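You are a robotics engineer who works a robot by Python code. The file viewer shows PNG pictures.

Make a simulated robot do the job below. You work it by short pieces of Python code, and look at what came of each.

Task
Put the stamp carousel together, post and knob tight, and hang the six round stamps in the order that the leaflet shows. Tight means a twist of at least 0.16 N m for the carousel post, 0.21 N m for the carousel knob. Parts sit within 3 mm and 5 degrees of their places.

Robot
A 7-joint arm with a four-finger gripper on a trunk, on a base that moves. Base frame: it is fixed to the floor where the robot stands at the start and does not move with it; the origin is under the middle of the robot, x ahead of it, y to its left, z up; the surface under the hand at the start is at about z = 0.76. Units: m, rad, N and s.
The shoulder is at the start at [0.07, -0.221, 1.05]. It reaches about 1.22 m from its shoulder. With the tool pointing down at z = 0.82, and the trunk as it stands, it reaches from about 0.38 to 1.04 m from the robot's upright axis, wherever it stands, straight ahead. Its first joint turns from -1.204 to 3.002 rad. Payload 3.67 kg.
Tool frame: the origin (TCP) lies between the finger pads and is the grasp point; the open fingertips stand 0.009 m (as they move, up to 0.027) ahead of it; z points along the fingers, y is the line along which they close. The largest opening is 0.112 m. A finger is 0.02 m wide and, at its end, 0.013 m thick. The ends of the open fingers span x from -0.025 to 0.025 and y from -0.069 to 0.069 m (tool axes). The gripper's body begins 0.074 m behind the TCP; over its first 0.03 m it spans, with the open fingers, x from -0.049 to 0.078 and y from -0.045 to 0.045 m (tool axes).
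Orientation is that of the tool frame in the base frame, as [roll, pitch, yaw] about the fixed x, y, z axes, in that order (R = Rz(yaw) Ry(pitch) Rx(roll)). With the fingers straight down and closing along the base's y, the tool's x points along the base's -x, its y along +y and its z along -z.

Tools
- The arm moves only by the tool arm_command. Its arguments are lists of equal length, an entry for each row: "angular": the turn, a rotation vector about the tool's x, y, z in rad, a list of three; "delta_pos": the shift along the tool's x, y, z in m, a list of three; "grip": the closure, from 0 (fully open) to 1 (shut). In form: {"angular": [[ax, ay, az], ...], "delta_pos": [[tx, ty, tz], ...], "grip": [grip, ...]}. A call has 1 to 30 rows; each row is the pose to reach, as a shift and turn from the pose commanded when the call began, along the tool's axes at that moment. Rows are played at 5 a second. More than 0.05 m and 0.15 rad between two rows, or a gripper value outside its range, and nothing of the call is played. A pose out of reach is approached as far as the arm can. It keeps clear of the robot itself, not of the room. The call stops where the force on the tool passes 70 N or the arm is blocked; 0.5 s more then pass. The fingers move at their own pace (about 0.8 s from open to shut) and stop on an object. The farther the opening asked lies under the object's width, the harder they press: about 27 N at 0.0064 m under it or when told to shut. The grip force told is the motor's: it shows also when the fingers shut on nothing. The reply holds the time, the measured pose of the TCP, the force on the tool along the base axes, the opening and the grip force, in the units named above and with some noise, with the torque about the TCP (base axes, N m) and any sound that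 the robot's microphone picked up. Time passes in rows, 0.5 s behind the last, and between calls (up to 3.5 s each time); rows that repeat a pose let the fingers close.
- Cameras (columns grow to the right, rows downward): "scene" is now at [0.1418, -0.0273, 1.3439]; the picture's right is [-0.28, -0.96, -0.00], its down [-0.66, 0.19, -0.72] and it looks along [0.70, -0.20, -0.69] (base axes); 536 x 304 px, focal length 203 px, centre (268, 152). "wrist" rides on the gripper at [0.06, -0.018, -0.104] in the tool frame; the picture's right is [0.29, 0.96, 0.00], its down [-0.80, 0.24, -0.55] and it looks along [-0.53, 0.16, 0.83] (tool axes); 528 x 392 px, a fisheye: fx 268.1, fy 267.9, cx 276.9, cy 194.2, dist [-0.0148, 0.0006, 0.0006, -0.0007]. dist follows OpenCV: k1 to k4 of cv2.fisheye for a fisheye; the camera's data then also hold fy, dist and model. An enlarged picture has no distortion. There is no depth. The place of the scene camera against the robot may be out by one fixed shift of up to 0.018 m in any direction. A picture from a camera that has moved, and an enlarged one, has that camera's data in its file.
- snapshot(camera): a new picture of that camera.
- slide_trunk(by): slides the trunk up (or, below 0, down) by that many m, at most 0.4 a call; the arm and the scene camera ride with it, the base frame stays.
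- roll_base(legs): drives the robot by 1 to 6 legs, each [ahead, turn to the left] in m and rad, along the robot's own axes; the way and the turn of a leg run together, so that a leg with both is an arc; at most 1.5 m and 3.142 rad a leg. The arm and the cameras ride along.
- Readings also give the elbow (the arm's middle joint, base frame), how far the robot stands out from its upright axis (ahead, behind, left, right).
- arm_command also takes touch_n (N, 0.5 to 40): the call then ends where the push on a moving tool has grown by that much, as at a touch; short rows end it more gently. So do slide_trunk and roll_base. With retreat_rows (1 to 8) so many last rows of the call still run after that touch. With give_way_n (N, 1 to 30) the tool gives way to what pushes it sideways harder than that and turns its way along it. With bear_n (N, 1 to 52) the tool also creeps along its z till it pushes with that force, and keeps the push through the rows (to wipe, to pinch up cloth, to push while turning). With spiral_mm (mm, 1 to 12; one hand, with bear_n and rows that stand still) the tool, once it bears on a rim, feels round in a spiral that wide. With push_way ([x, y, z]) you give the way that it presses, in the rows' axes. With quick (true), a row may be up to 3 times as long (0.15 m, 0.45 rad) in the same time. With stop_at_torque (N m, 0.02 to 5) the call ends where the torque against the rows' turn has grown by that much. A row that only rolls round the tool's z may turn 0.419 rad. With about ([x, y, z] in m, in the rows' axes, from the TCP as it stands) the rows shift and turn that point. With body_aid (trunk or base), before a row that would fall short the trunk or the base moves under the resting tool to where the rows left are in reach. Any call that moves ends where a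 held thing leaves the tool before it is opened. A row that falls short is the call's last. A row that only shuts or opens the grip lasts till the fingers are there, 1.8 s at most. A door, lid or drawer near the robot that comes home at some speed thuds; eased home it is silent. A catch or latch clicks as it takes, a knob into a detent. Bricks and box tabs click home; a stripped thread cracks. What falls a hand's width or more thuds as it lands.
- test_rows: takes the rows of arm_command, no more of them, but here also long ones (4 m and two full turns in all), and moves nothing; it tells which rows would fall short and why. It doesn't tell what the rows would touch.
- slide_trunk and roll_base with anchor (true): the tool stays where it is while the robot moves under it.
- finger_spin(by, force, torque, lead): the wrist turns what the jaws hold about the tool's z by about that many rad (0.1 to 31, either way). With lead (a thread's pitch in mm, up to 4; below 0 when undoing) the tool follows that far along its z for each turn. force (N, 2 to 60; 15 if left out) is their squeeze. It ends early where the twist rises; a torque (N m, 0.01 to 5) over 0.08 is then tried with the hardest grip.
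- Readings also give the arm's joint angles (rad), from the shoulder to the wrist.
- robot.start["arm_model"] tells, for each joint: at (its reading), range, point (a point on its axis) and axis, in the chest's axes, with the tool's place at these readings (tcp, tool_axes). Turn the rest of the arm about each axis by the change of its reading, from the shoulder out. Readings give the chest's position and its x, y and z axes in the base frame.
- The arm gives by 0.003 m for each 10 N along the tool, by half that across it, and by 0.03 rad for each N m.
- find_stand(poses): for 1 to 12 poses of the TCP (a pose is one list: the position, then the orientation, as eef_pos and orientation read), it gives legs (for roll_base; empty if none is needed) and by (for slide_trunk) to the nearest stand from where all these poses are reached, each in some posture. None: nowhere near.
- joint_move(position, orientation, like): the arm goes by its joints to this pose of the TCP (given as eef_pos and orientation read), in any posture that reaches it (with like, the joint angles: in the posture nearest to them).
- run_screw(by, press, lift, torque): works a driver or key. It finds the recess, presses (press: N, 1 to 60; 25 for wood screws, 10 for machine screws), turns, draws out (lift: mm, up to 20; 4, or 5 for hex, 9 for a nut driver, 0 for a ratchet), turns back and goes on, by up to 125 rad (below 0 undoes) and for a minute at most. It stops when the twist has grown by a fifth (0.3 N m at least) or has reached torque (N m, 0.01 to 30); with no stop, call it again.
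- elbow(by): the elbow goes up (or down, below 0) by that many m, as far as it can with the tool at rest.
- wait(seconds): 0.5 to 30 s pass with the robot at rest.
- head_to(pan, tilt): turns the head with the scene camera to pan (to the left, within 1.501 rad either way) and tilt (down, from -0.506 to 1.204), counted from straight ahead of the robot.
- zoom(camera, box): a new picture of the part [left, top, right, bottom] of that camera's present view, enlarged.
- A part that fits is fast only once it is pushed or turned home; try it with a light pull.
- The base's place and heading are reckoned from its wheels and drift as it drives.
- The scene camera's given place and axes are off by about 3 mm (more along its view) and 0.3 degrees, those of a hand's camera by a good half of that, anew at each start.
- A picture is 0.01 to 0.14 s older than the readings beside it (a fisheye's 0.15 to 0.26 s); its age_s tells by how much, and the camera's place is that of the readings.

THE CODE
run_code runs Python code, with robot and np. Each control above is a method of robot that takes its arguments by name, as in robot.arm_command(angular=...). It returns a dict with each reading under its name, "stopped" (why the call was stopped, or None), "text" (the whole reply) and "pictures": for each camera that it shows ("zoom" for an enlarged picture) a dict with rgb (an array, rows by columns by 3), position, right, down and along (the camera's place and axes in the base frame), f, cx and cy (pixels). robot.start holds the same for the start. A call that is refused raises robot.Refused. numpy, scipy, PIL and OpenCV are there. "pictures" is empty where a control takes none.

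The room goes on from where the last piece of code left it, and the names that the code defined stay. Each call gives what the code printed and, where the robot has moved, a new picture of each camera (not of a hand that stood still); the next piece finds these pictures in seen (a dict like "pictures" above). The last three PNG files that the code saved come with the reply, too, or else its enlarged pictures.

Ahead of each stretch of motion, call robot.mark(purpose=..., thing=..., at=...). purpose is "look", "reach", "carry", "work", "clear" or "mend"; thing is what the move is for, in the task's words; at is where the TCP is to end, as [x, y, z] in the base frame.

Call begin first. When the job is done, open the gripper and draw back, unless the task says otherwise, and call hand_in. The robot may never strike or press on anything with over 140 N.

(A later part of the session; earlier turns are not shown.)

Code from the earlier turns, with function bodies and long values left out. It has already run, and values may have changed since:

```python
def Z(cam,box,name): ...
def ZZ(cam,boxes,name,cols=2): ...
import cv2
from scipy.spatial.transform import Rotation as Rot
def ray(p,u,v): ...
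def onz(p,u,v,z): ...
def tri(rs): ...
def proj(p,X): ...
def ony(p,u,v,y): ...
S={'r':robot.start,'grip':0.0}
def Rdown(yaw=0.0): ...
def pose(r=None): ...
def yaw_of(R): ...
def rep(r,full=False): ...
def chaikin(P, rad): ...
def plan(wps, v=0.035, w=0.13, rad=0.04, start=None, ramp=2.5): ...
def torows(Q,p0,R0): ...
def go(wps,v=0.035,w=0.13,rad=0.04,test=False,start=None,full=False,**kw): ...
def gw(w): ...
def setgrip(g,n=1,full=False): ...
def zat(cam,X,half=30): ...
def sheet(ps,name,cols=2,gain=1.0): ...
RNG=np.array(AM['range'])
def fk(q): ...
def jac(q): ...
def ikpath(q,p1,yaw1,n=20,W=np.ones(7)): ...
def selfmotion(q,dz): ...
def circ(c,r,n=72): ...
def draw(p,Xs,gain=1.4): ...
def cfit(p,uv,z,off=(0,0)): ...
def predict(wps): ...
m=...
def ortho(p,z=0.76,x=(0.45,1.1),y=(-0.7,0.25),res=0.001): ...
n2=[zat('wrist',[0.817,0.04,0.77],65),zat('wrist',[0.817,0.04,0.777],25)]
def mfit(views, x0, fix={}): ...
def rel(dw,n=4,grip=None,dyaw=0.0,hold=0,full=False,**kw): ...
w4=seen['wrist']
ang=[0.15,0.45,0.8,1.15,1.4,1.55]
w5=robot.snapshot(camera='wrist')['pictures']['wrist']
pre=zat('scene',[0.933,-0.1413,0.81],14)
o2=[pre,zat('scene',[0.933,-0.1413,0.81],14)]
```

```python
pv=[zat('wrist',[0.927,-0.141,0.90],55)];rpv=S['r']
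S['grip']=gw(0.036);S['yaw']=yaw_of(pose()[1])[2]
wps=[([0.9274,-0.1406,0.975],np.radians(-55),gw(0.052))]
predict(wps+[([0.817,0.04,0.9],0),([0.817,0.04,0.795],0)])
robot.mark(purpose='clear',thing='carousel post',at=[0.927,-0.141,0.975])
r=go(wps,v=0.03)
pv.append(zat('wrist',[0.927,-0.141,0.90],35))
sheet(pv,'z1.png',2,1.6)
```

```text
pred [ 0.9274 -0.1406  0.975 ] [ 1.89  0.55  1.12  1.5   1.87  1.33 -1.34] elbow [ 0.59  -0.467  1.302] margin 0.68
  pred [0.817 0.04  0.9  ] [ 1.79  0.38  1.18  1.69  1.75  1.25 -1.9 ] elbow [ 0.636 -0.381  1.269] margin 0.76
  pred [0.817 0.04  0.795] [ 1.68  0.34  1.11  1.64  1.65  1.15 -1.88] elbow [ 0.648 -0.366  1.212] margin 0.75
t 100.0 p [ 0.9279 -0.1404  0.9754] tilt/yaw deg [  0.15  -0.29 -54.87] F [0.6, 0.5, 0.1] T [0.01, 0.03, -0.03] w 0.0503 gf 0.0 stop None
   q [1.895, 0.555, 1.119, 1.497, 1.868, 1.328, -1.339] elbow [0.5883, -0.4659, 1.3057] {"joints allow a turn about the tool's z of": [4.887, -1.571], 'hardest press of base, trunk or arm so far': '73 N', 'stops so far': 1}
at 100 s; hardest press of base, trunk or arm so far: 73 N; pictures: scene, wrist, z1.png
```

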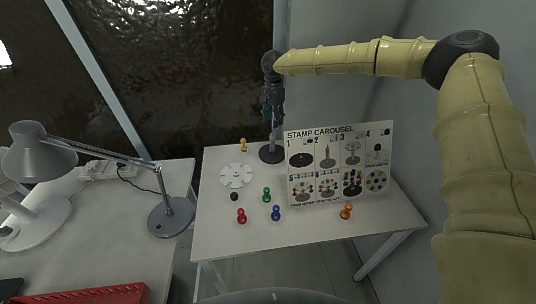

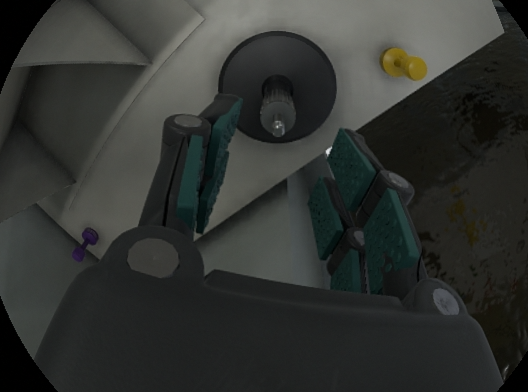

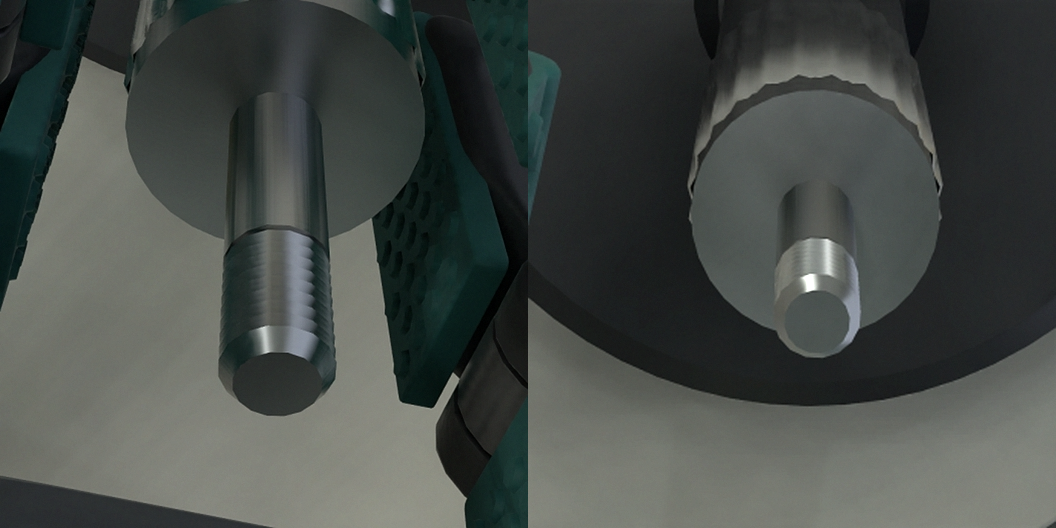

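```python
w6=seen['wrist']
print('purple',onz(w6,91,235,0.768),onz(w6,77,257,0.827))
print('pin top',tri([ray(pv[0],277,384),ray(pv[1],817-528,321)]))
print('pin top',mfit([(pv[0],[(233,384),(277,352),(322,384),(277,416)],(0,0)),(pv[1],[(784,321),(817,290),(850,321),(817,353)],(528,0))],[0.927,-0.141,0.914,0.003]))
print('shoulder',mfit([(pv[0],[(125,120),(150,52),(210,10),(400,52),(426,120),(380,212),(180,216)],(0,0)),(pv[1],[(692,210),(730,125),(815,89),(902,125),(939,210),(900,304),(735,308)],(528,0))],[0.927,-0.141,0.884,0.013]))
print('hub',onz(n2[1],740-528,312,0.777),cfit(n2[1],[(642,340),(675,255),(770,202),(840,270),(800,363),(705,413)],0.777,(528,0)),cfit(n2[1],[(710,322),(722,292),(750,279),(771,300),(758,331),(728,344)],0.777,(528,0)))
def intool(p,r,u,v,ax,val):
    p0,R0=pose(r);o,d=ray(p,u,v);o=R0.inv().apply(o-p0);d=R0.inv().apply(d);return o+d*(val-o[ax])/d[ax]
tp=[robot.zoom(camera='wrist',box=bx)['pictures']['zoom'] for bx in ([195,80,265,150],[310,115,390,195])]
pu=zat('wrist',onz(w6,91,235,0.768)+[0,0,0.02],45);ye=zat('wrist',[0.985,-0.002,0.80],35)
sheet(tp+[pu,ye],'z1.png',2,1.8)
sf=zat('scene',[0.934,-0.141,0.985],14);sheet([cv2.resize(sf['rgb'],None,fx=2,fy=2)],'z2.png',1,1.8);rsf=S['r']
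```

```text
purple [ 0.8944 -0.5781  0.768 ] [ 0.895 -0.582  0.827]
pin top (array([ 0.9278, -0.1389,  0.9152]), [0.0001352238508755857, 0.00013522385087540729])
pin top (array([ 0.9278, -0.1389,  0.9153,  0.003 ]), np.float64(0.18))
shoulder (array([ 0.9278, -0.139 ,  0.8851,  0.0131]), np.float64(0.33))
hub [0.8196 0.0385 0.777 ] (array([0.8195, 0.0382]), np.float64(0.0151), np.float64(0.00021)) (array([0.8196, 0.0385]), np.float64(0.00472), np.float64(0.00017))
at 100 s; hardest press of base, trunk or arm so far: 73 N; pictures: z1.png, z2.png
```

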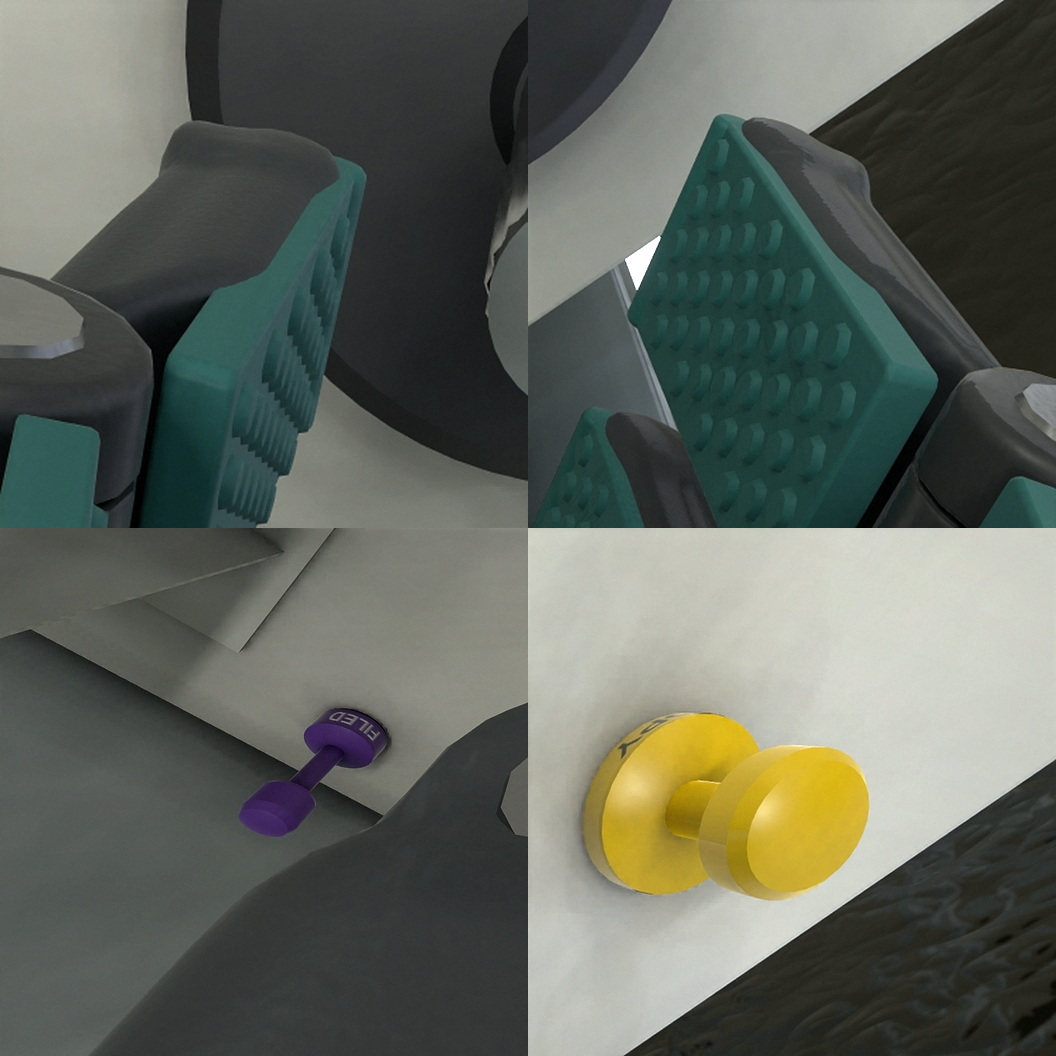

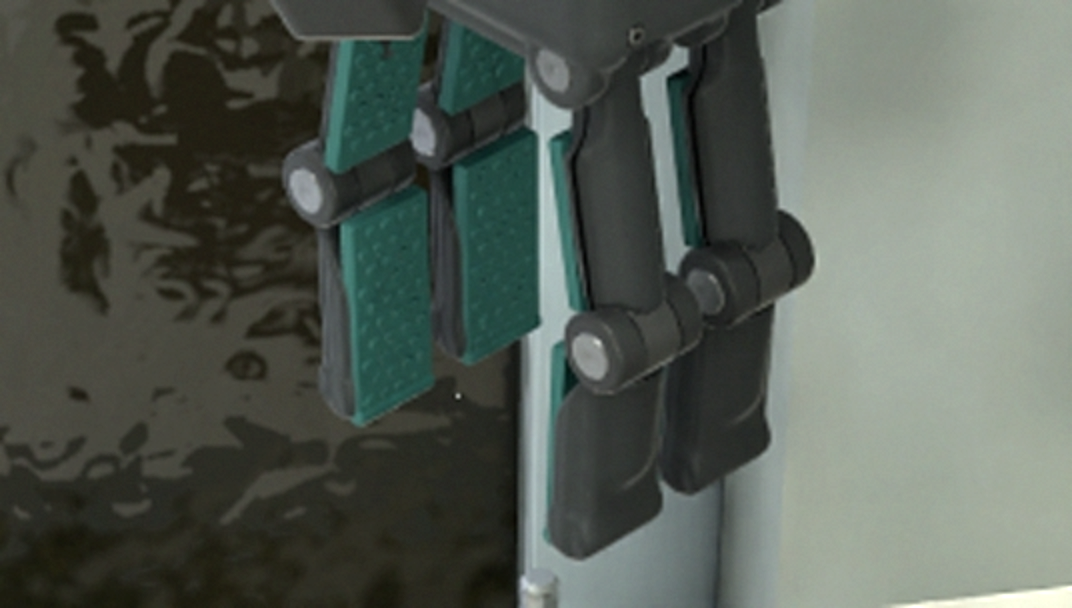

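```python
CAMR=np.array([[0.29,0.96,0.0],[-0.80,0.24,-0.55],[-0.53,0.16,0.83]]).T
U_,_,V_=np.linalg.svd(CAMR);CAMR=U_@V_
BIAS=np.array([0.002,-0.0006,-0.0013])
def cal(p):
    if p.get('cal'):return p
    Rt=np.stack([p['right'],p['down'],p['along']],1)@CAMR.T
    q=dict(p);q['position']=np.array(p['position'])-Rt@BIAS;q['cal']=True;return q
for pp,u,v,x,y in [(tp[1],718-528,116,0.025,0.0252),(tp[1],629-528,322,0.005,0.0252),(tp[1],587-528,410,-0.005,0.0252),(tp[1],890-528,378,0.025,0.0252),(tp[0],365,170,0.025,-0.0252),(tp[0],228,380,0.025,-0.0252)]:
    print(intool(cal(pp),rsf,u,v,0,x),intool(cal(pp),rsf,u,v,1,y))
print('pin top',tri([ray(cal(pv[0]),277,384),ray(cal(pv[1]),817-528,321)]))
H=onz(cal(n2[1]),740-528,312,0.777);print('hub',H)
print('purple',onz(cal(pu),265,823-528,0.826),'yellow',onz(cal(ye),808-528,826-528,0.826))
wps=[([0.90,-0.06,0.975],np.radians(-35)),([H[0],H[1],0.93],0),([H[0],H[1],0.845],0,gw(0.05))]
predict(wps)
robot.mark(purpose='reach',thing='carousel disc',at=[H[0],H[1],0.794])
r=go(wps,v=0.035,rad=0.05)
dv=[cal(zat('wrist',H,30)),cal(zat('wrist',H,105))]
sheet(dv,'z1.png',2,1.3)
```

```text
[0.025  0.026  0.0234] [0.0256 0.0252 0.0211]
[0.005  0.0263 0.0236] [0.0064 0.0252 0.0202]
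[-0.005   0.0264  0.0242] [-0.0033  0.0252  0.0208]
[ 0.025   0.0272 -0.0216] [ 0.0265  0.0252 -0.0253]
[ 0.025  -0.0244  0.0234] [ 0.0212 -0.0252  0.0379]
[ 0.025  -0.0261 -0.021 ] [ 0.0283 -0.0252 -0.0292]
pin top (array([ 0.9284, -0.1396,  0.9156]), [0.00045459005297053247, 0.0004545900529707811])
hub [0.8217 0.0383 0.777 ]
purple [ 0.8975 -0.5884  0.826 ] yellow [ 0.9823 -0.0036  0.826 ]
  pred [ 0.9   -0.06   0.975] [ 1.88  0.47  1.16  1.54  1.86  1.33 -1.55] elbow [ 0.609 -0.428  1.303] margin 0.68
  pred [0.8217 0.0383 0.93  ] [ 1.82  0.38  1.2   1.68  1.78  1.28 -1.92] elbow [ 0.631 -0.384  1.283] margin 0.73
  pred [0.8217 0.0383 0.845 ] [ 1.73  0.36  1.14  1.66  1.7   1.19 -1.9 ] elbow [ 0.643 -0.374  1.239] margin 0.76
t 102.9 p [0.8211 0.0376 0.8478] tilt/yaw deg [ 0.15  0.46 -0.32] F [-0.7, 0.3, 0.1] T [-0.01, 0.02, -0.01] w 0.0499 gf 0.1 stop None
   q [1.74, 0.363, 1.141, 1.662, 1.712, 1.19, -1.901] elbow [0.6417, -0.3751, 1.2418] {"joints allow a turn about the tool's z of": [5.411, -1.047], 'hardest press of base, trunk or arm so far': '73 N', 'stops so far': 1}
at 103 s; hardest press of base, trunk or arm so far: 73 N; pictures: scene, wrist, z1.png
```

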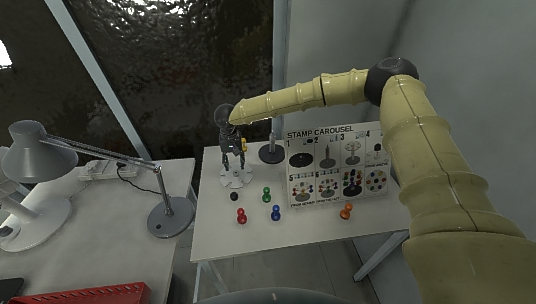

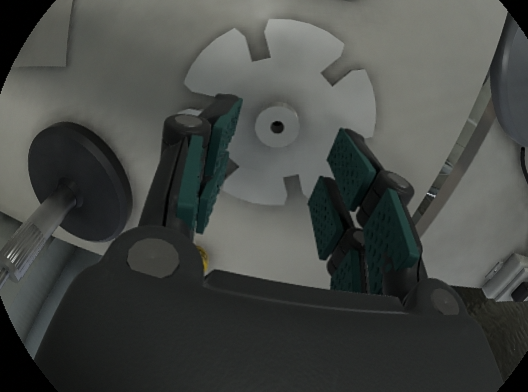

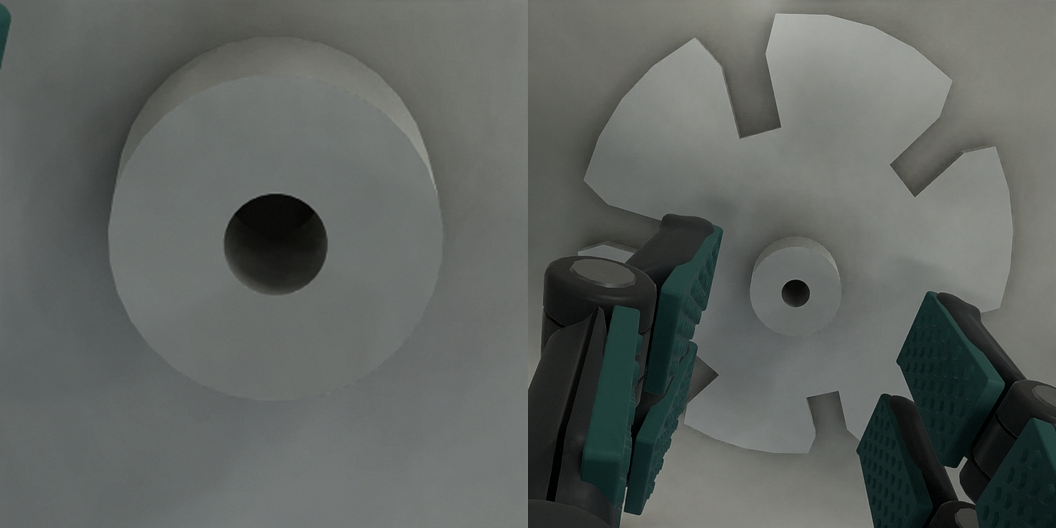

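```python
print('hub',tri([ray(dv[0],276,244),ray(cal(n2[1]),740-528,312)]))
hub=mfit([(dv[0],[(108,240),(150,130),(275,73),(400,130),(443,240),(395,355),(275,401),(155,352)],(0,0))],[0.82,0.038,0.777,0.015],{3:0.015});print(hub)
print('hole',cfit(dv[0],[(224,244),(276,194),(328,244),(276,295)],hub[0][2]))
print('hub foot',mfit([(dv[0],[(122,150),(170,75),(275,36),(380,75),(428,155)],(0,0))],[hub[0][0],hub[0][1],0.765,0.015],{0:hub[0][0],1:hub[0][1],3:0.015}))
for A,B in [((740,138),(160,241)),((781,127),(190,233)),((890,165),(254,262)),((915,197),(263,286)),((807,398),(139,448)),((839,391),(163,443)),((695,38),(155,168)),((776,14),(213,151)),((722,67),(164,189)),((766,54),(196,181))]:
    X,e_=tri([ray(dv[1],A[0]-528,A[1]),ray(cal(n2[0]),*B)]);X2=onz(dv[1],A[0]-528,A[1],0.765)-hub[0][:3]
    print(X,np.round(e_[0],4),'r',np.hypot(*X2[:2]).round(4),'ang',np.degrees(np.arctan2(X2[1],X2[0])).round(1))
```

```text
hub (array([0.8213, 0.0394, 0.7746]), [0.00032618972967712726, 0.00032618972967722734])
(array([0.8203, 0.039 , 0.7773, 0.015 ]), np.float64(0.16))
hole (array([0.8202, 0.039 ]), np.float64(0.00464), np.float64(1e-05))
hub foot (array([0.8203, 0.039 , 0.7641, 0.015 ]), np.float64(0.05))
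[0.7838 0.0107 0.762 ] 0.0005 r 0.0469 ang -142.7
[0.7774 0.0219 0.7619] 0.0005 r 0.0469 ang -158.3
[0.7778 0.0577 0.7615] 0.0005 r 0.0467 ang 157.7
[0.7841 0.069  0.7609] 0.0003 r 0.0468 ang 142.0
[0.8652 0.0573 0.7621] 0.0002 r 0.0466 ang 22.2
[0.859  0.0687 0.7614] 0.0003 r 0.0465 ang 38.0
[ 0.7634 -0.007   0.7623] 0.0007 r 0.0736 ang -141.4
[0.7517 0.0133 0.7619] 0.0006 r 0.0736 ang -159.4
[0.7678 0.0015 0.7611] 0.0006 r 0.0649 ang -144.9
[0.7614 0.013  0.7612] 0.0008 r 0.0651 ang -156.3
at 103 s; hardest press of base, trunk or arm so far: 73 N; pictures: none, as the robot has not moved
```

```python
robot.mark(purpose='reach',thing='carousel disc',at=[0.8207,0.039,0.792])
r=go([([0.8207,0.039,0.792],0,gw(0.04))],v=0.02,start=S['cmd'],touch_n=5)
dv2=[cal(zat('wrist',[0.8207,0.039,0.777],55))]
sheet(dv2,'z1.png',1,1.5)
sf=zat('scene',[0.827,0.039,0.79],14);sheet([cv2.resize(sf['rgb'],None,fx=2,fy=2)],'z2.png',1,1.2)
```

```text
t 105.5 p [0.8209 0.0393 0.7934] tilt/yaw deg [ 0.32  0.34 -0.38] F [-0.8, 0.2, -0.4] T [-0.02, -0.01, 0.0] w 0.0412 gf 0.1 stop None
   q [1.669, 0.349, 1.121, 1.634, 1.653, 1.148, -1.89] elbow [0.6492, -0.3652, 1.2107] {"joints allow a turn about the tool's z of": [5.411, -1.047], 'hardest press of base, trunk or arm so far': '73 N', 'stops so far': 1}
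at 105 s; hardest press of base, trunk or arm so far: 73 N; pictures: scene, wrist, z1.png, z2.png
```

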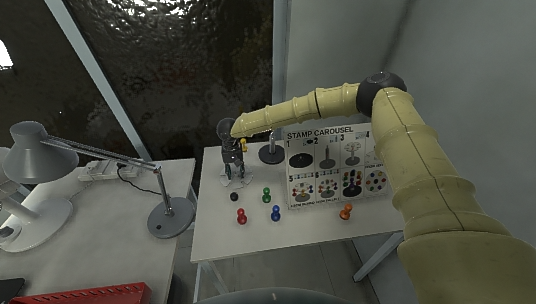

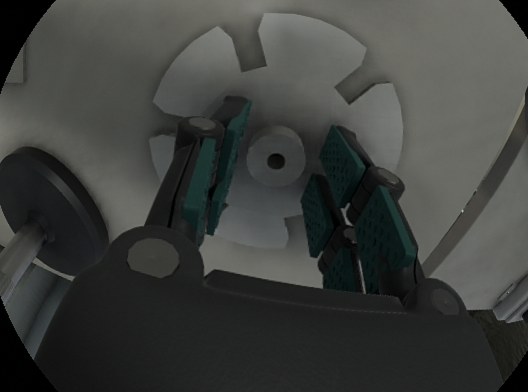

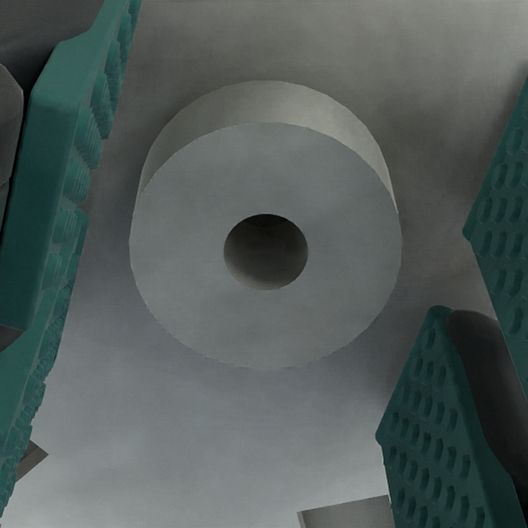

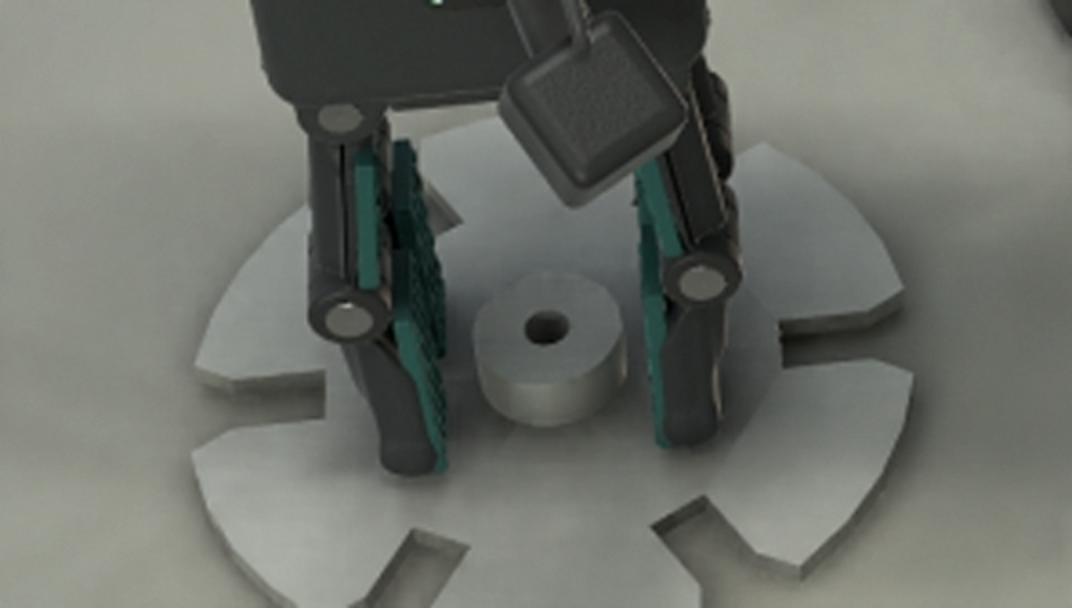

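```python
print(onz(dv2[0],266,252,0.777))
robot.mark(purpose='reach',thing='carousel disc',at=[0.8207,0.039,0.7915])
r=rep(robot.arm_command(angular=[[0,0,0]]*4,delta_pos=[[0,0,0.002]]*4,grip=[gw(0.033),gw(0.026),1,1]));S['grip']=1.0;rgd=r
assert 0.025<r['grip_width']<0.033
BX=[225,105,335,215]
dg=[cal(robot.zoom(camera='wrist',box=BX)['pictures']['zoom'])]
robot.mark(purpose='carry',thing='carousel disc',at=[0.928,-0.1405,0.916])
r=go([([0.8207,0.039,0.83],0)],v=0.02)
dg.append(cal(robot.zoom(camera='wrist',box=BX)['pictures']['zoom']));rgd2=r
sheet(dg,'z1.png',2,1.5)
```

```text
[0.8199 0.0389 0.777 ]
t 106.7 p [0.8204 0.0385 0.7928] tilt/yaw deg [ 0.15  0.34 -0.32] F [-1.4, 0.7, 2.3] T [0.05, -0.03, 0.0] w 0.0277 gf 26.7 stop None
   q [1.669, 0.347, 1.119, 1.634, 1.651, 1.148, -1.89] elbow [0.6479, -0.3677, 1.2076] {'mean force': [-0.43, 0.16, 2.87], "joints allow a turn about the tool's z of": [5.411, -1.047], 'hardest press of base, trunk or arm so far': '73 N', 'stops so far': 1}
t 108.2 p [0.8198 0.04   0.8284] tilt/yaw deg [ 0.21 -0.23  0.15] F [0.6, -0.3, -0.9] T [-0.02, -0.01, 0.0] w 0.0277 gf 25.9 stop None
   q [1.712, 0.358, 1.136, 1.658, 1.676, 1.176, -1.894] elbow [0.6433, -0.3693, 1.2293] {"joints allow a turn about the tool's z of": [5.411, -1.047], 'hardest press of base, trunk or arm so far': '73 N', 'stops so far': 1}
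at 108 s; hardest press of base, trunk or arm so far: 73 N; pictures: scene, wrist, z1.png
```

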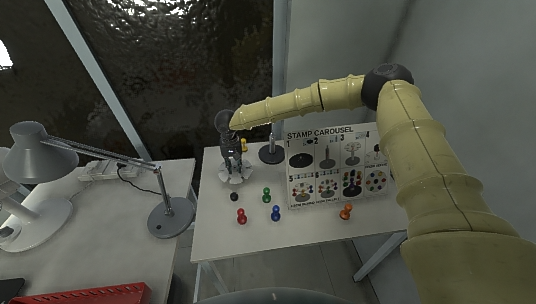

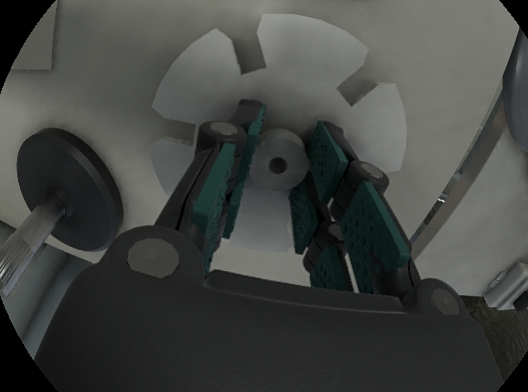

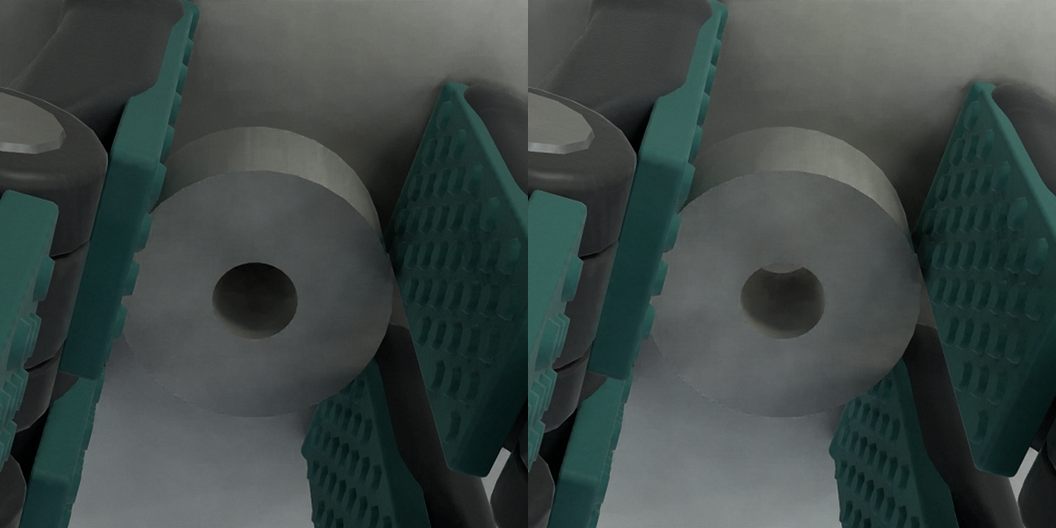

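```python
print('hole in tool',intool(dg[1],rgd2,783-528,301,2,0.0145))
C=np.array([0.928,-0.1402])
wps=[([0.825,0.03,0.972],0),([C[0],C[1],0.972],0),([C[0],C[1],0.955],0)]
predict(wps)
robot.mark(purpose='carry',thing='carousel disc',at=[0.928,-0.1402,0.916])
r=go(wps,v=0.03,rad=[0.06,0.01],start=S['cmd'])
dg.append(cal(robot.zoom(camera='wrist',box=BX)['pictures']['zoom']))
sheet(dg[1:],'z1.png',2,1.5)
sf=zat('scene',[0.934,-0.141,0.92],16);sheet([cv2.resize(sf['rgb'],None,fx=2,fy=2)],'z2.png',1,1.3)
```

```text
hole in tool [-0.0002  0.0004  0.0145]
  pred [0.825 0.03  0.972] [ 1.86  0.4   1.22  1.69  1.82  1.32 -1.94] elbow [ 0.624 -0.393  1.304] margin 0.69
  pred [ 0.928  -0.1402  0.972 ] [ 1.84  0.57  1.2   1.5   1.81  1.37 -2.28] elbow [ 0.593 -0.474  1.282] margin 0.64
  pred [ 0.928  -0.1402  0.955 ] [ 1.82  0.57  1.19  1.5   1.8   1.35 -2.28] elbow [ 0.595 -0.473  1.275] margin 0.66
t 111.4 p [ 0.9288 -0.1397  0.9542] tilt/yaw deg [-0.15  0.    0.21] F [-0.6, 0.3, -0.1] T [-0.03, 0.01, 0.02] w 0.0277 gf 26.9 stop None
   q [1.827, 0.569, 1.185, 1.497, 1.806, 1.349, -2.283] elbow [0.598, -0.4739, 1.2758] {"joints allow a turn about the tool's z of": [5.76, -0.698], 'hardest press of base, trunk or arm so far': '73 N', 'stops so far': 1}
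at 111 s; hardest press of base, trunk or arm so far: 73 N; pictures: scene, wrist, z1.png, z2.png
```

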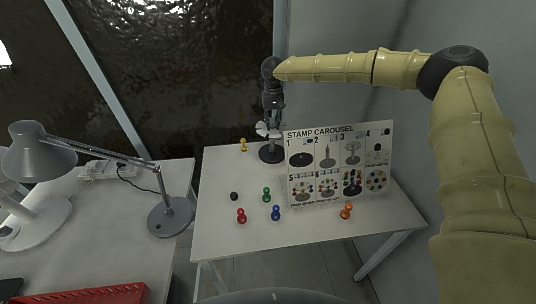

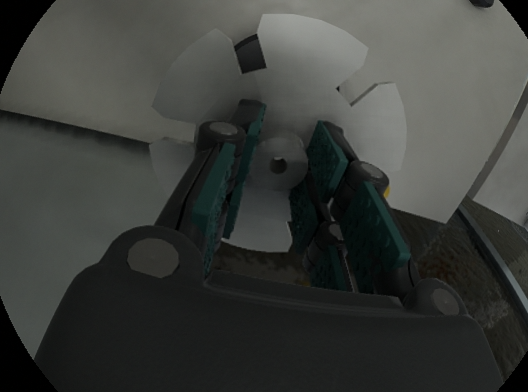

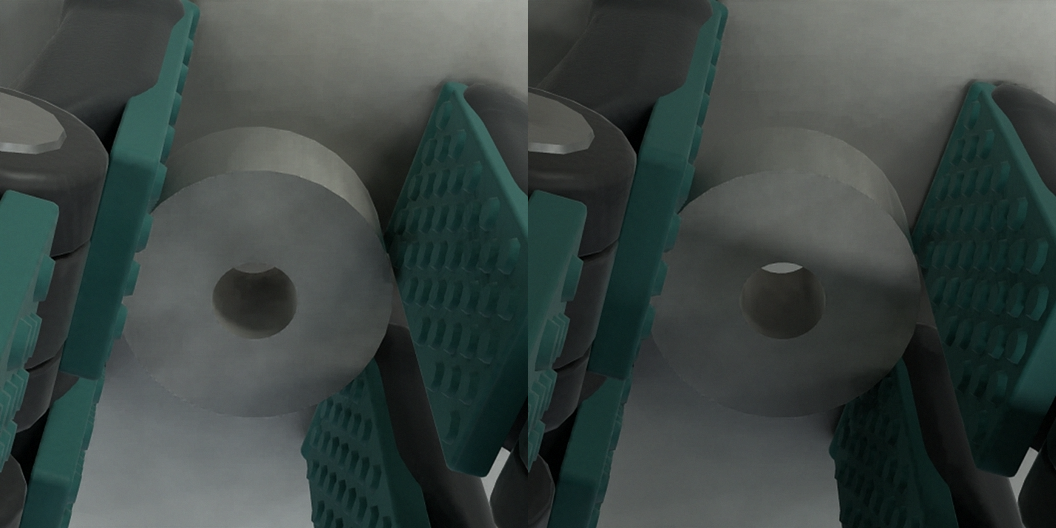

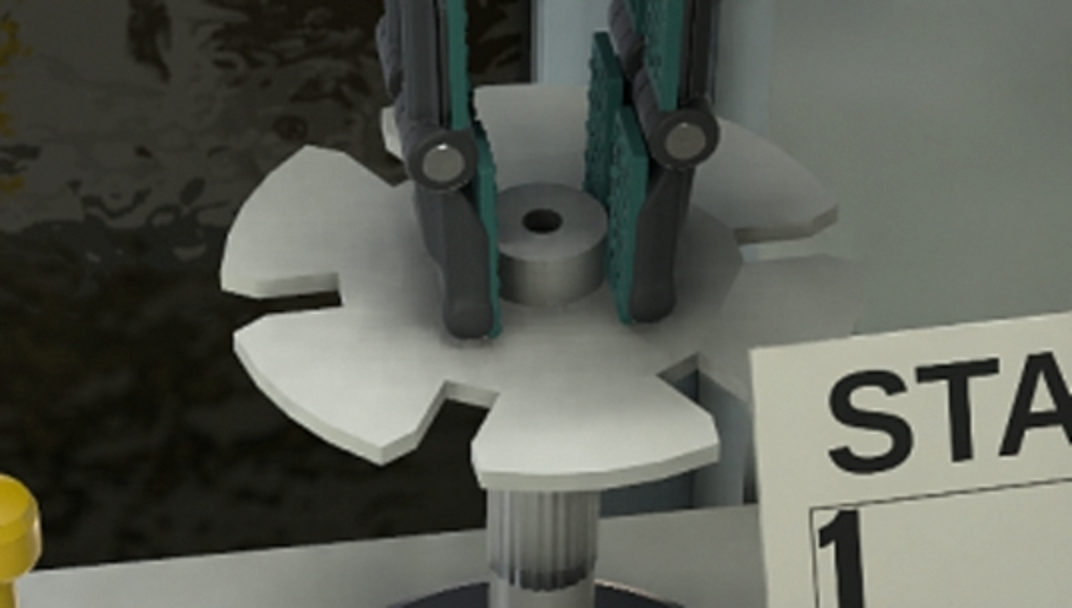

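```python
robot.mark(purpose='carry',thing='carousel disc',at=[0.928,-0.1402,0.916])
r=rel([-0.0005,-0.0004,-0.041],n=11,touch_n=4)
dg.append(cal(robot.zoom(camera='wrist',box=BX)['pictures']['zoom']))
sheet(dg[-1:],'z1.png',1,1.5)
sf=zat('scene',[0.934,-0.141,0.90],16);sheet([cv2.resize(sf['rgb'],None,fx=2,fy=2)],'z2.png',1,1.3)
```

```text
t 114.3 p [ 0.9277 -0.14    0.9164] tilt/yaw deg [-0.26  0.11  0.21] F [-2.3, -2.7, 1.1] T [-0.02, 0.07, -0.01] w 0.0277 gf 25.9 stop stopped in row 11: the force on the tool changed by as much as was asked; the commanded pose now lies on the row's line, as far along as the tool got
   q [1.791, 0.564, 1.166, 1.494, 1.782, 1.309, -2.278] elbow [0.5982, -0.4686, 1.2566] {"joints allow a turn about the tool's z of": [5.76, -0.698], 'hardest press of base, trunk or arm so far': '73 N', 'stops so far': 1, 'stopped in row 11': "the force on the tool changed by as much as was asked; the commanded pose now lies on the row's line, as far along as the tool got"}
at 114 s; hardest press of base, trunk or arm so far: 73 N; pictures: scene, wrist, z1.png, z2.png
```

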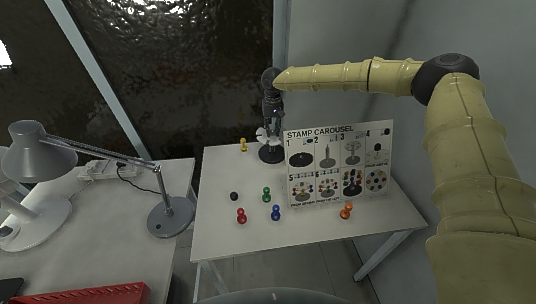

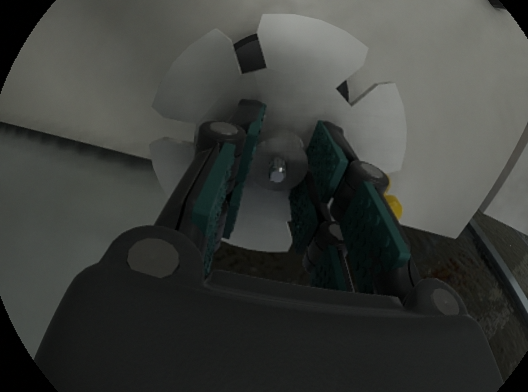

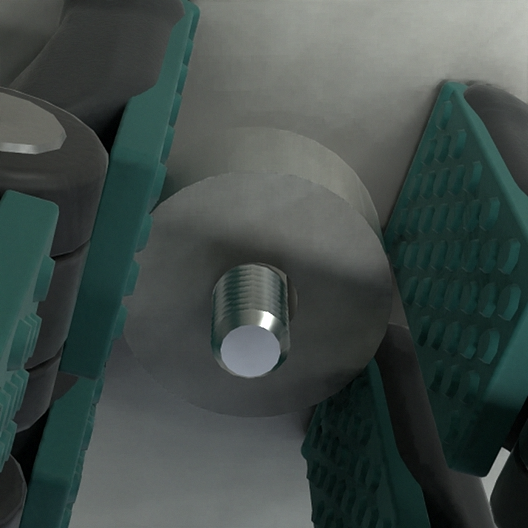

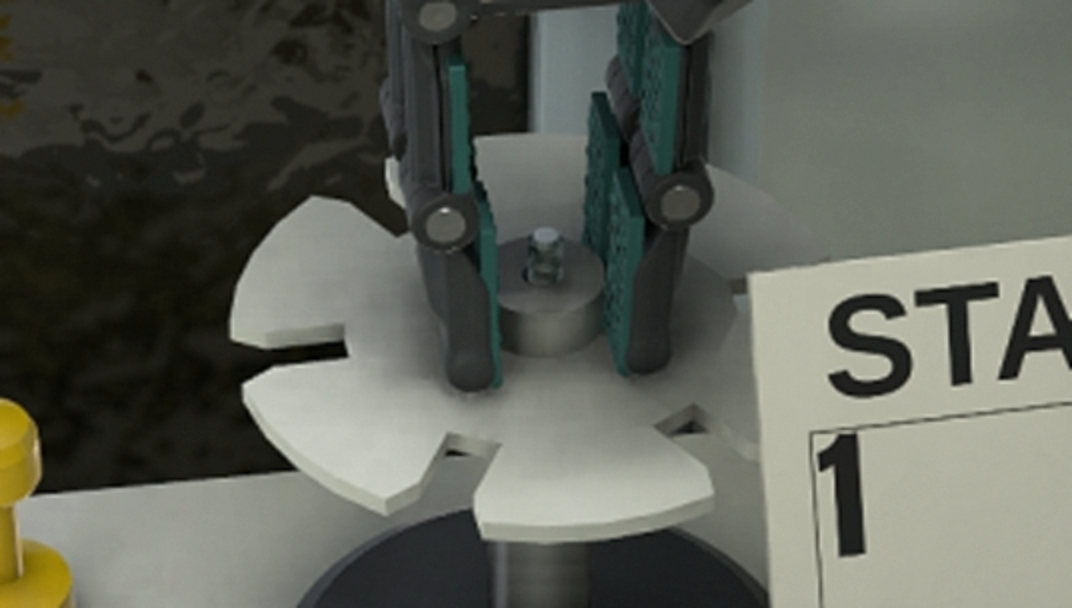

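```python
robot.mark(purpose='clear',thing='carousel disc',at=[0.928,-0.14,0.97])
r=setgrip(gw(0.044))
K=onz(cal(m[3]),829-528,849-528,0.787);print(K)
wps=[([0.9277,-0.14,0.975],0),([0.86,-0.02,0.965],0),([K[0],K[1],0.91],0),([K[0],K[1],0.845],0,gw(0.05))]
predict(wps)
robot.mark(purpose='reach',thing='carousel knob',at=[K[0],K[1],0.795])
r=go(wps,v=0.035,rad=[0.025,0.06,0.04])
kv=[cal(zat('wrist',K-[0,0,0.01],42))]
sheet(kv,'z1.png',1,2.0)
sf=[zat('scene',[0.934,-0.141,0.88],18),zat('scene',K+[0.005,0,0],10)];sheet([cv2.resize(p['rgb'],None,fx=2,fy=2) for p in sf],'z2.png',1,1.3)
```

```text
t 114.8 p [ 0.929  -0.1392  0.9171] tilt/yaw deg [-0.26  0.11  0.21] F [-0.1, 0.3, -0.9] T [-0.01, -0.03, -0.02] w 0.0436 gf 0.0 stop None
   q [1.791, 0.562, 1.168, 1.494, 1.782, 1.309, -2.278] elbow [0.599, -0.4711, 1.2554] {'mean force': [-0.98, -1.1, 0.12], "joints allow a turn about the tool's z of": [5.76, -0.698], 'hardest press of base, trunk or arm so far': '73 N', 'stops so far': 1}
[0.7007 0.0514 0.787 ]
  pred [ 0.9277 -0.14    0.975 ] [ 1.85  0.57  1.19  1.5   1.82  1.37 -2.28] elbow [ 0.592 -0.474  1.284] margin 0.64
  pred [ 0.86  -0.02   0.965] [ 1.85  0.46  1.21  1.63  1.82  1.33 -2.04] elbow [ 0.615 -0.42   1.294] margin 0.68
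  pred [0.7007 0.0514 0.91  ] [ 1.85  0.4   1.17  1.96  1.71  1.22 -1.66] elbow [ 0.625 -0.395  1.294] margin 0.55
  pred [0.7007 0.0514 0.845 ] [ 1.78  0.38  1.12  1.94  1.62  1.16 -1.63] elbow [ 0.636 -0.385  1.258] margin 0.57
t 118.2 p [0.7003 0.0509 0.844 ] tilt/yaw deg [ 0.15 -0.17 -0.03] F [-0.4, -0.6, 0.5] T [-0.02, 0.01, -0.01] w 0.0488 gf 0.0 stop None
   q [1.782, 0.384, 1.112, 1.95, 1.62, 1.148, -1.628] elbow [0.6344, -0.386, 1.2586] {"joints allow a turn about the tool's z of": [5.411, -1.222], 'hardest press of base, trunk or arm so far': '73 N', 'stops so far': 1}
at 118 s; hardest press of base, trunk or arm so far: 73 N; pictures: scene, wrist, z1.png, z2.png
```

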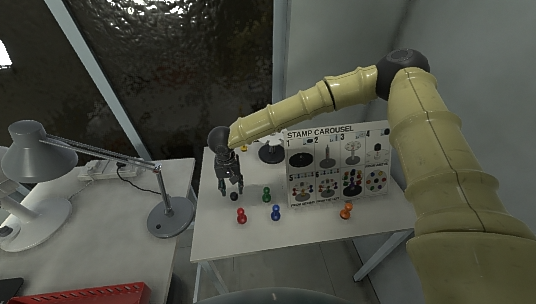

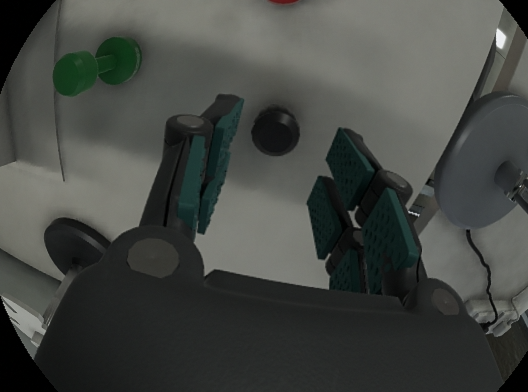

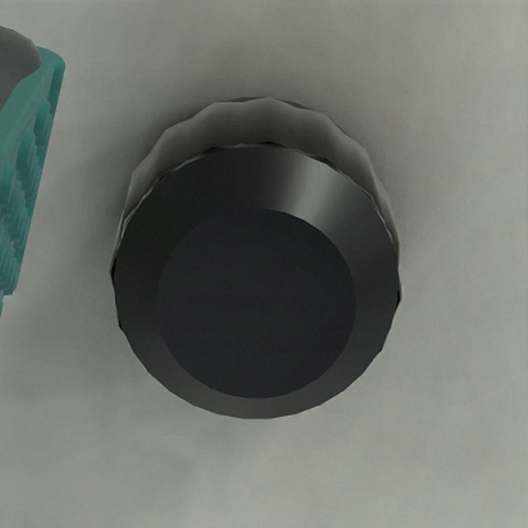

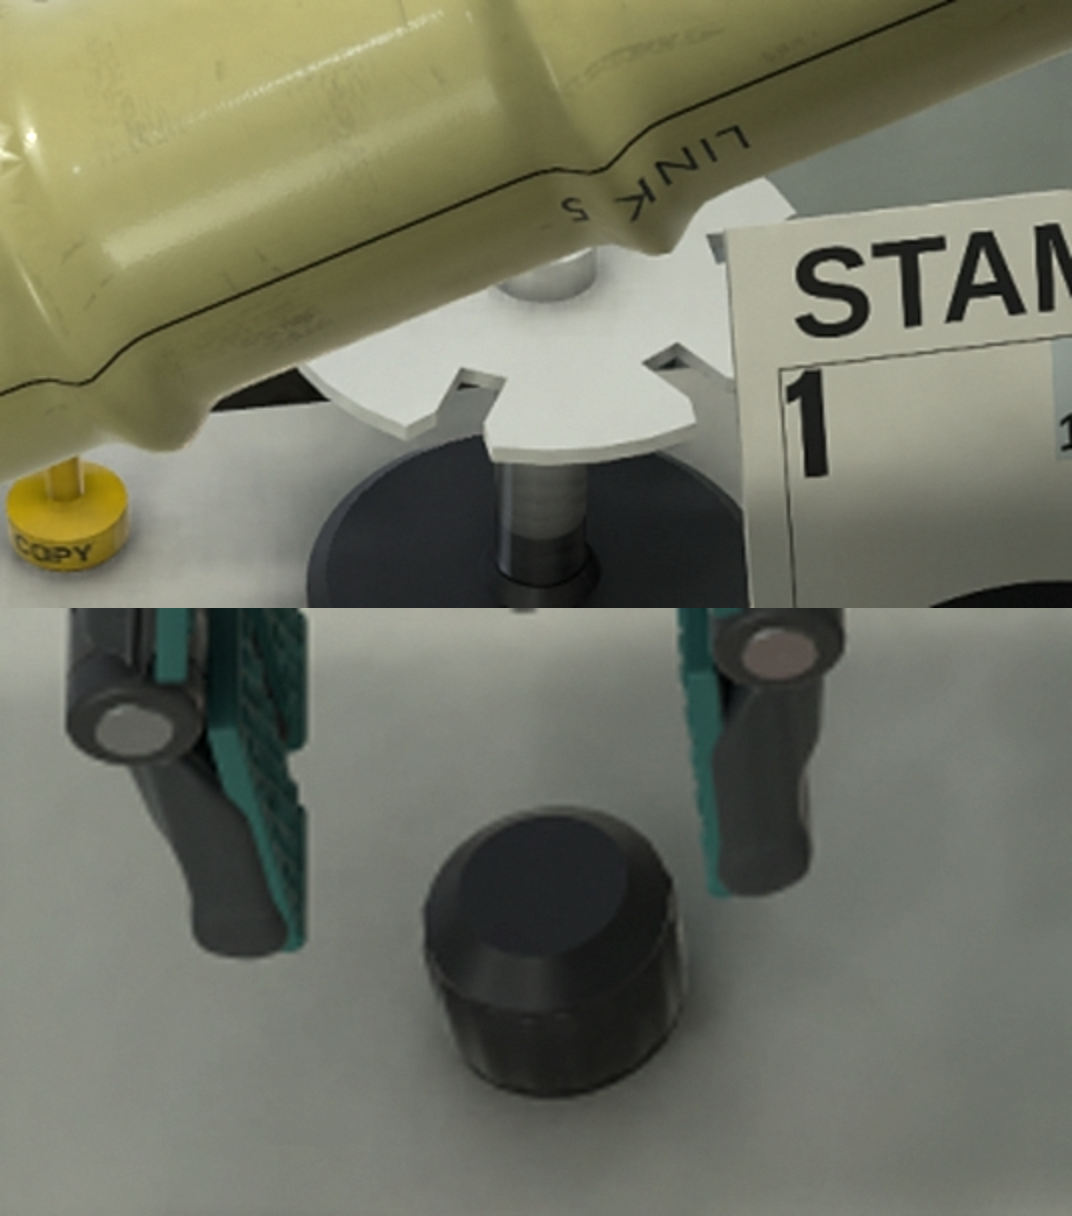

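```python
print(tri([ray(kv[0],256,304),ray(cal(m[3]),829-528,849-528)]))
for z in (0.785,0.788,0.791): print(z,onz(kv[0],256,304,z),cfit(kv[0],[(114,285),(150,190),(256,146),(362,190),(398,285),(358,377),(256,419),(155,377)],z-0.005))
print('foot',cfit(kv[0],[(131,174),(166,129),(215,102),(270,97),(322,113),(364,149)],0.762))
gv=cal(zat('wrist',[0.674,-0.075,0.80],55))
sheet([gv],'z1.png',1,1.8)
def leafdist(X):
    # distance of points to the leaflet sheet
    a=np.array([0.622,0.76]);b_=np.array([0.778,1.028]);X=np.atleast_2d(X)
    t=np.clip(((X[:,[0,2]]-a)@(b_-a))/((b_-a)@(b_-a)),0,1);d=X[:,[0,2]]-(a+t[:,None]*(b_-a))
    dy=X[:,1]-np.clip(X[:,1],-0.578,-0.148)
    return np.sqrt((d**2).sum(1)+dy**2)
HAND=np.array([[x,y,z] for x in(-0.05,0,0.05) for y in(-0.047,0,0.047) for z in(-0.074,-0.10,-0.125,-0.15)]+[[x,y,z] for x,y in[(0.095,-0.02),(0.085,-0.05),(0.06,-0.05),(0.08,0.005)] for z in(-0.095,-0.115,-0.14)]+[[x,y,z] for x in(-0.025,0.025) for y in(-0.045,0.045) for z in(0.027,0,-0.03,-0.06)])
def predict(wps,q=None,chest=None,show=True,start=None,**kw):
    q=np.array(S['r']['joint angles'] if q is None else q,float);c_=np.array(S['r']['chest position'] if chest is None else chest)
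    p0,R0,_,_=fk(q)
    Q=plan(wps,start=(p0+c_,Rot.from_matrix(R0)),**kw);o=[]
    for row in Q:
        y0=yaw_of(Rot.from_matrix(fk(q)[1]))[2]
        q=ikpath(q,row[:3]-c_,y0+(row[3]-y0+np.pi)%(2*np.pi)-np.pi,n=2);p,R,pts,_=fk(q);pts=pts+c_
        fa=pts[3]+np.linspace(0,1,20)[:,None]*(pts[5]-pts[3]);hand=HAND@R.T+p+c_
        o.append([pts[3][1],leafdist(fa).min()-0.055,leafdist(hand).min(),np.minimum(q-RNG[:,0],RNG[:,1]-q).min(),hand[:,1].min(),abs(q[5]),hand[:,0].max()])
    o=np.array(o)
    if show: print('  pred n',len(Q),'q',q.round(2),'elbow',pts[3].round(3),'| min elbow y %.3f forearm-leaf %.3f hand-leaf %.3f joint margin %.2f hand y %.3f |q6| %.2f'%tuple(o.min(0)[:6]),'hand x %.3f'%o[:,6].max())
    S['pred']=o.min(0)
    return q
def safe(wps,**kw):
    predict(wps,**kw);o=S['pred'];assert o[0]>-0.545 and o[1]>0.015 and o[2]>0.012,'too near'
safe([([0.70,0.051,0.795],0)])
```

```text
(array([0.7008, 0.0507, 0.788 ]), [0.0003944200050151373, 0.0003944200050152743])
0.785 [0.7024 0.051  0.785 ] (array([0.7026, 0.0511]), np.float64(0.0159), np.float64(0.0001))
0.788 [0.7012 0.0507 0.788 ] (array([0.7014, 0.0508]), np.float64(0.01561), np.float64(0.0001))
0.791 [0.7001 0.0504 0.791 ] (array([0.7003, 0.0504]), np.float64(0.01533), np.float64(9e-05))
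foot (array([0.7028, 0.051 ]), np.float64(0.01657), np.float64(4e-05))
  pred n 4 q [ 1.72  0.36  1.07  1.92  1.56  1.11 -1.62] elbow [ 0.644 -0.376  1.232] | min elbow y -0.385 forearm-leaf 0.072 hand-leaf 0.151 joint margin 0.57 hand y -0.000 |q6| 1.11 hand x 0.750
at 118 s; hardest press of base, trunk or arm so far: 73 N; pictures: z1.png
```

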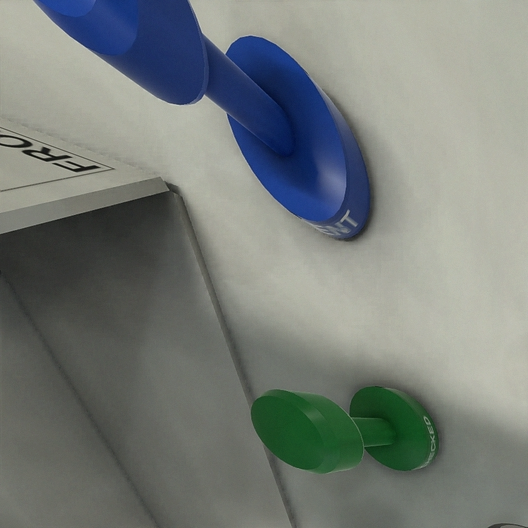

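```python
robot.mark(purpose='reach',thing='carousel knob',at=[0.7014,0.0508,0.792])
r=go([([0.7014,0.0508,0.792],0,gw(0.042))],v=0.022)
BXK=[210,105,345,240]
kg=[cal(robot.zoom(camera='wrist',box=BXK)['pictures']['zoom'])];rk0=r
r=rep(robot.arm_command(angular=[[0,0,0]]*3,delta_pos=[[0,0,0]]*3,grip=[gw(0.033),gw(0.026),1]));S['grip']=1.0;rgk=r
kg.append(cal(robot.zoom(camera='wrist',box=BXK)['pictures']['zoom']))
sheet(kg,'z1.png',2,2.0)
```

```text
t 119.5 p [0.701  0.0519 0.7918] tilt/yaw deg [ 0.03 -0.06  0.09] F [0.5, 0.3, -0.9] T [-0.03, 0.0, 0.0] w 0.0425 gf 0.0 stop None
   q [1.719, 0.367, 1.079, 1.922, 1.552, 1.112, -1.616] elbow [0.6442, -0.3787, 1.2292] {"joints allow a turn about the tool's z of": [4.538, -1.396], 'hardest press of base, trunk or arm so far': '73 N', 'stops so far': 1}
t 121.0 p [0.7015 0.0516 0.7923] tilt/yaw deg [ 0.15 -0.06  0.09] F [-0.2, 0.3, 0.1] T [-0.02, 0.01, -0.02] w 0.031 gf 27.0 stop None
   q [1.719, 0.367, 1.079, 1.92, 1.553, 1.11, -1.618] elbow [0.6442, -0.3787, 1.2292] {'mean force': [0.02, 0.13, 0.11], "joints allow a turn about the tool's z of": [4.538, -1.396], 'hardest press of base, trunk or arm so far': '73 N', 'stops so far': 1}
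at 121 s; hardest press of base, trunk or arm so far: 73 N; pictures: scene, wrist, z1.png
```

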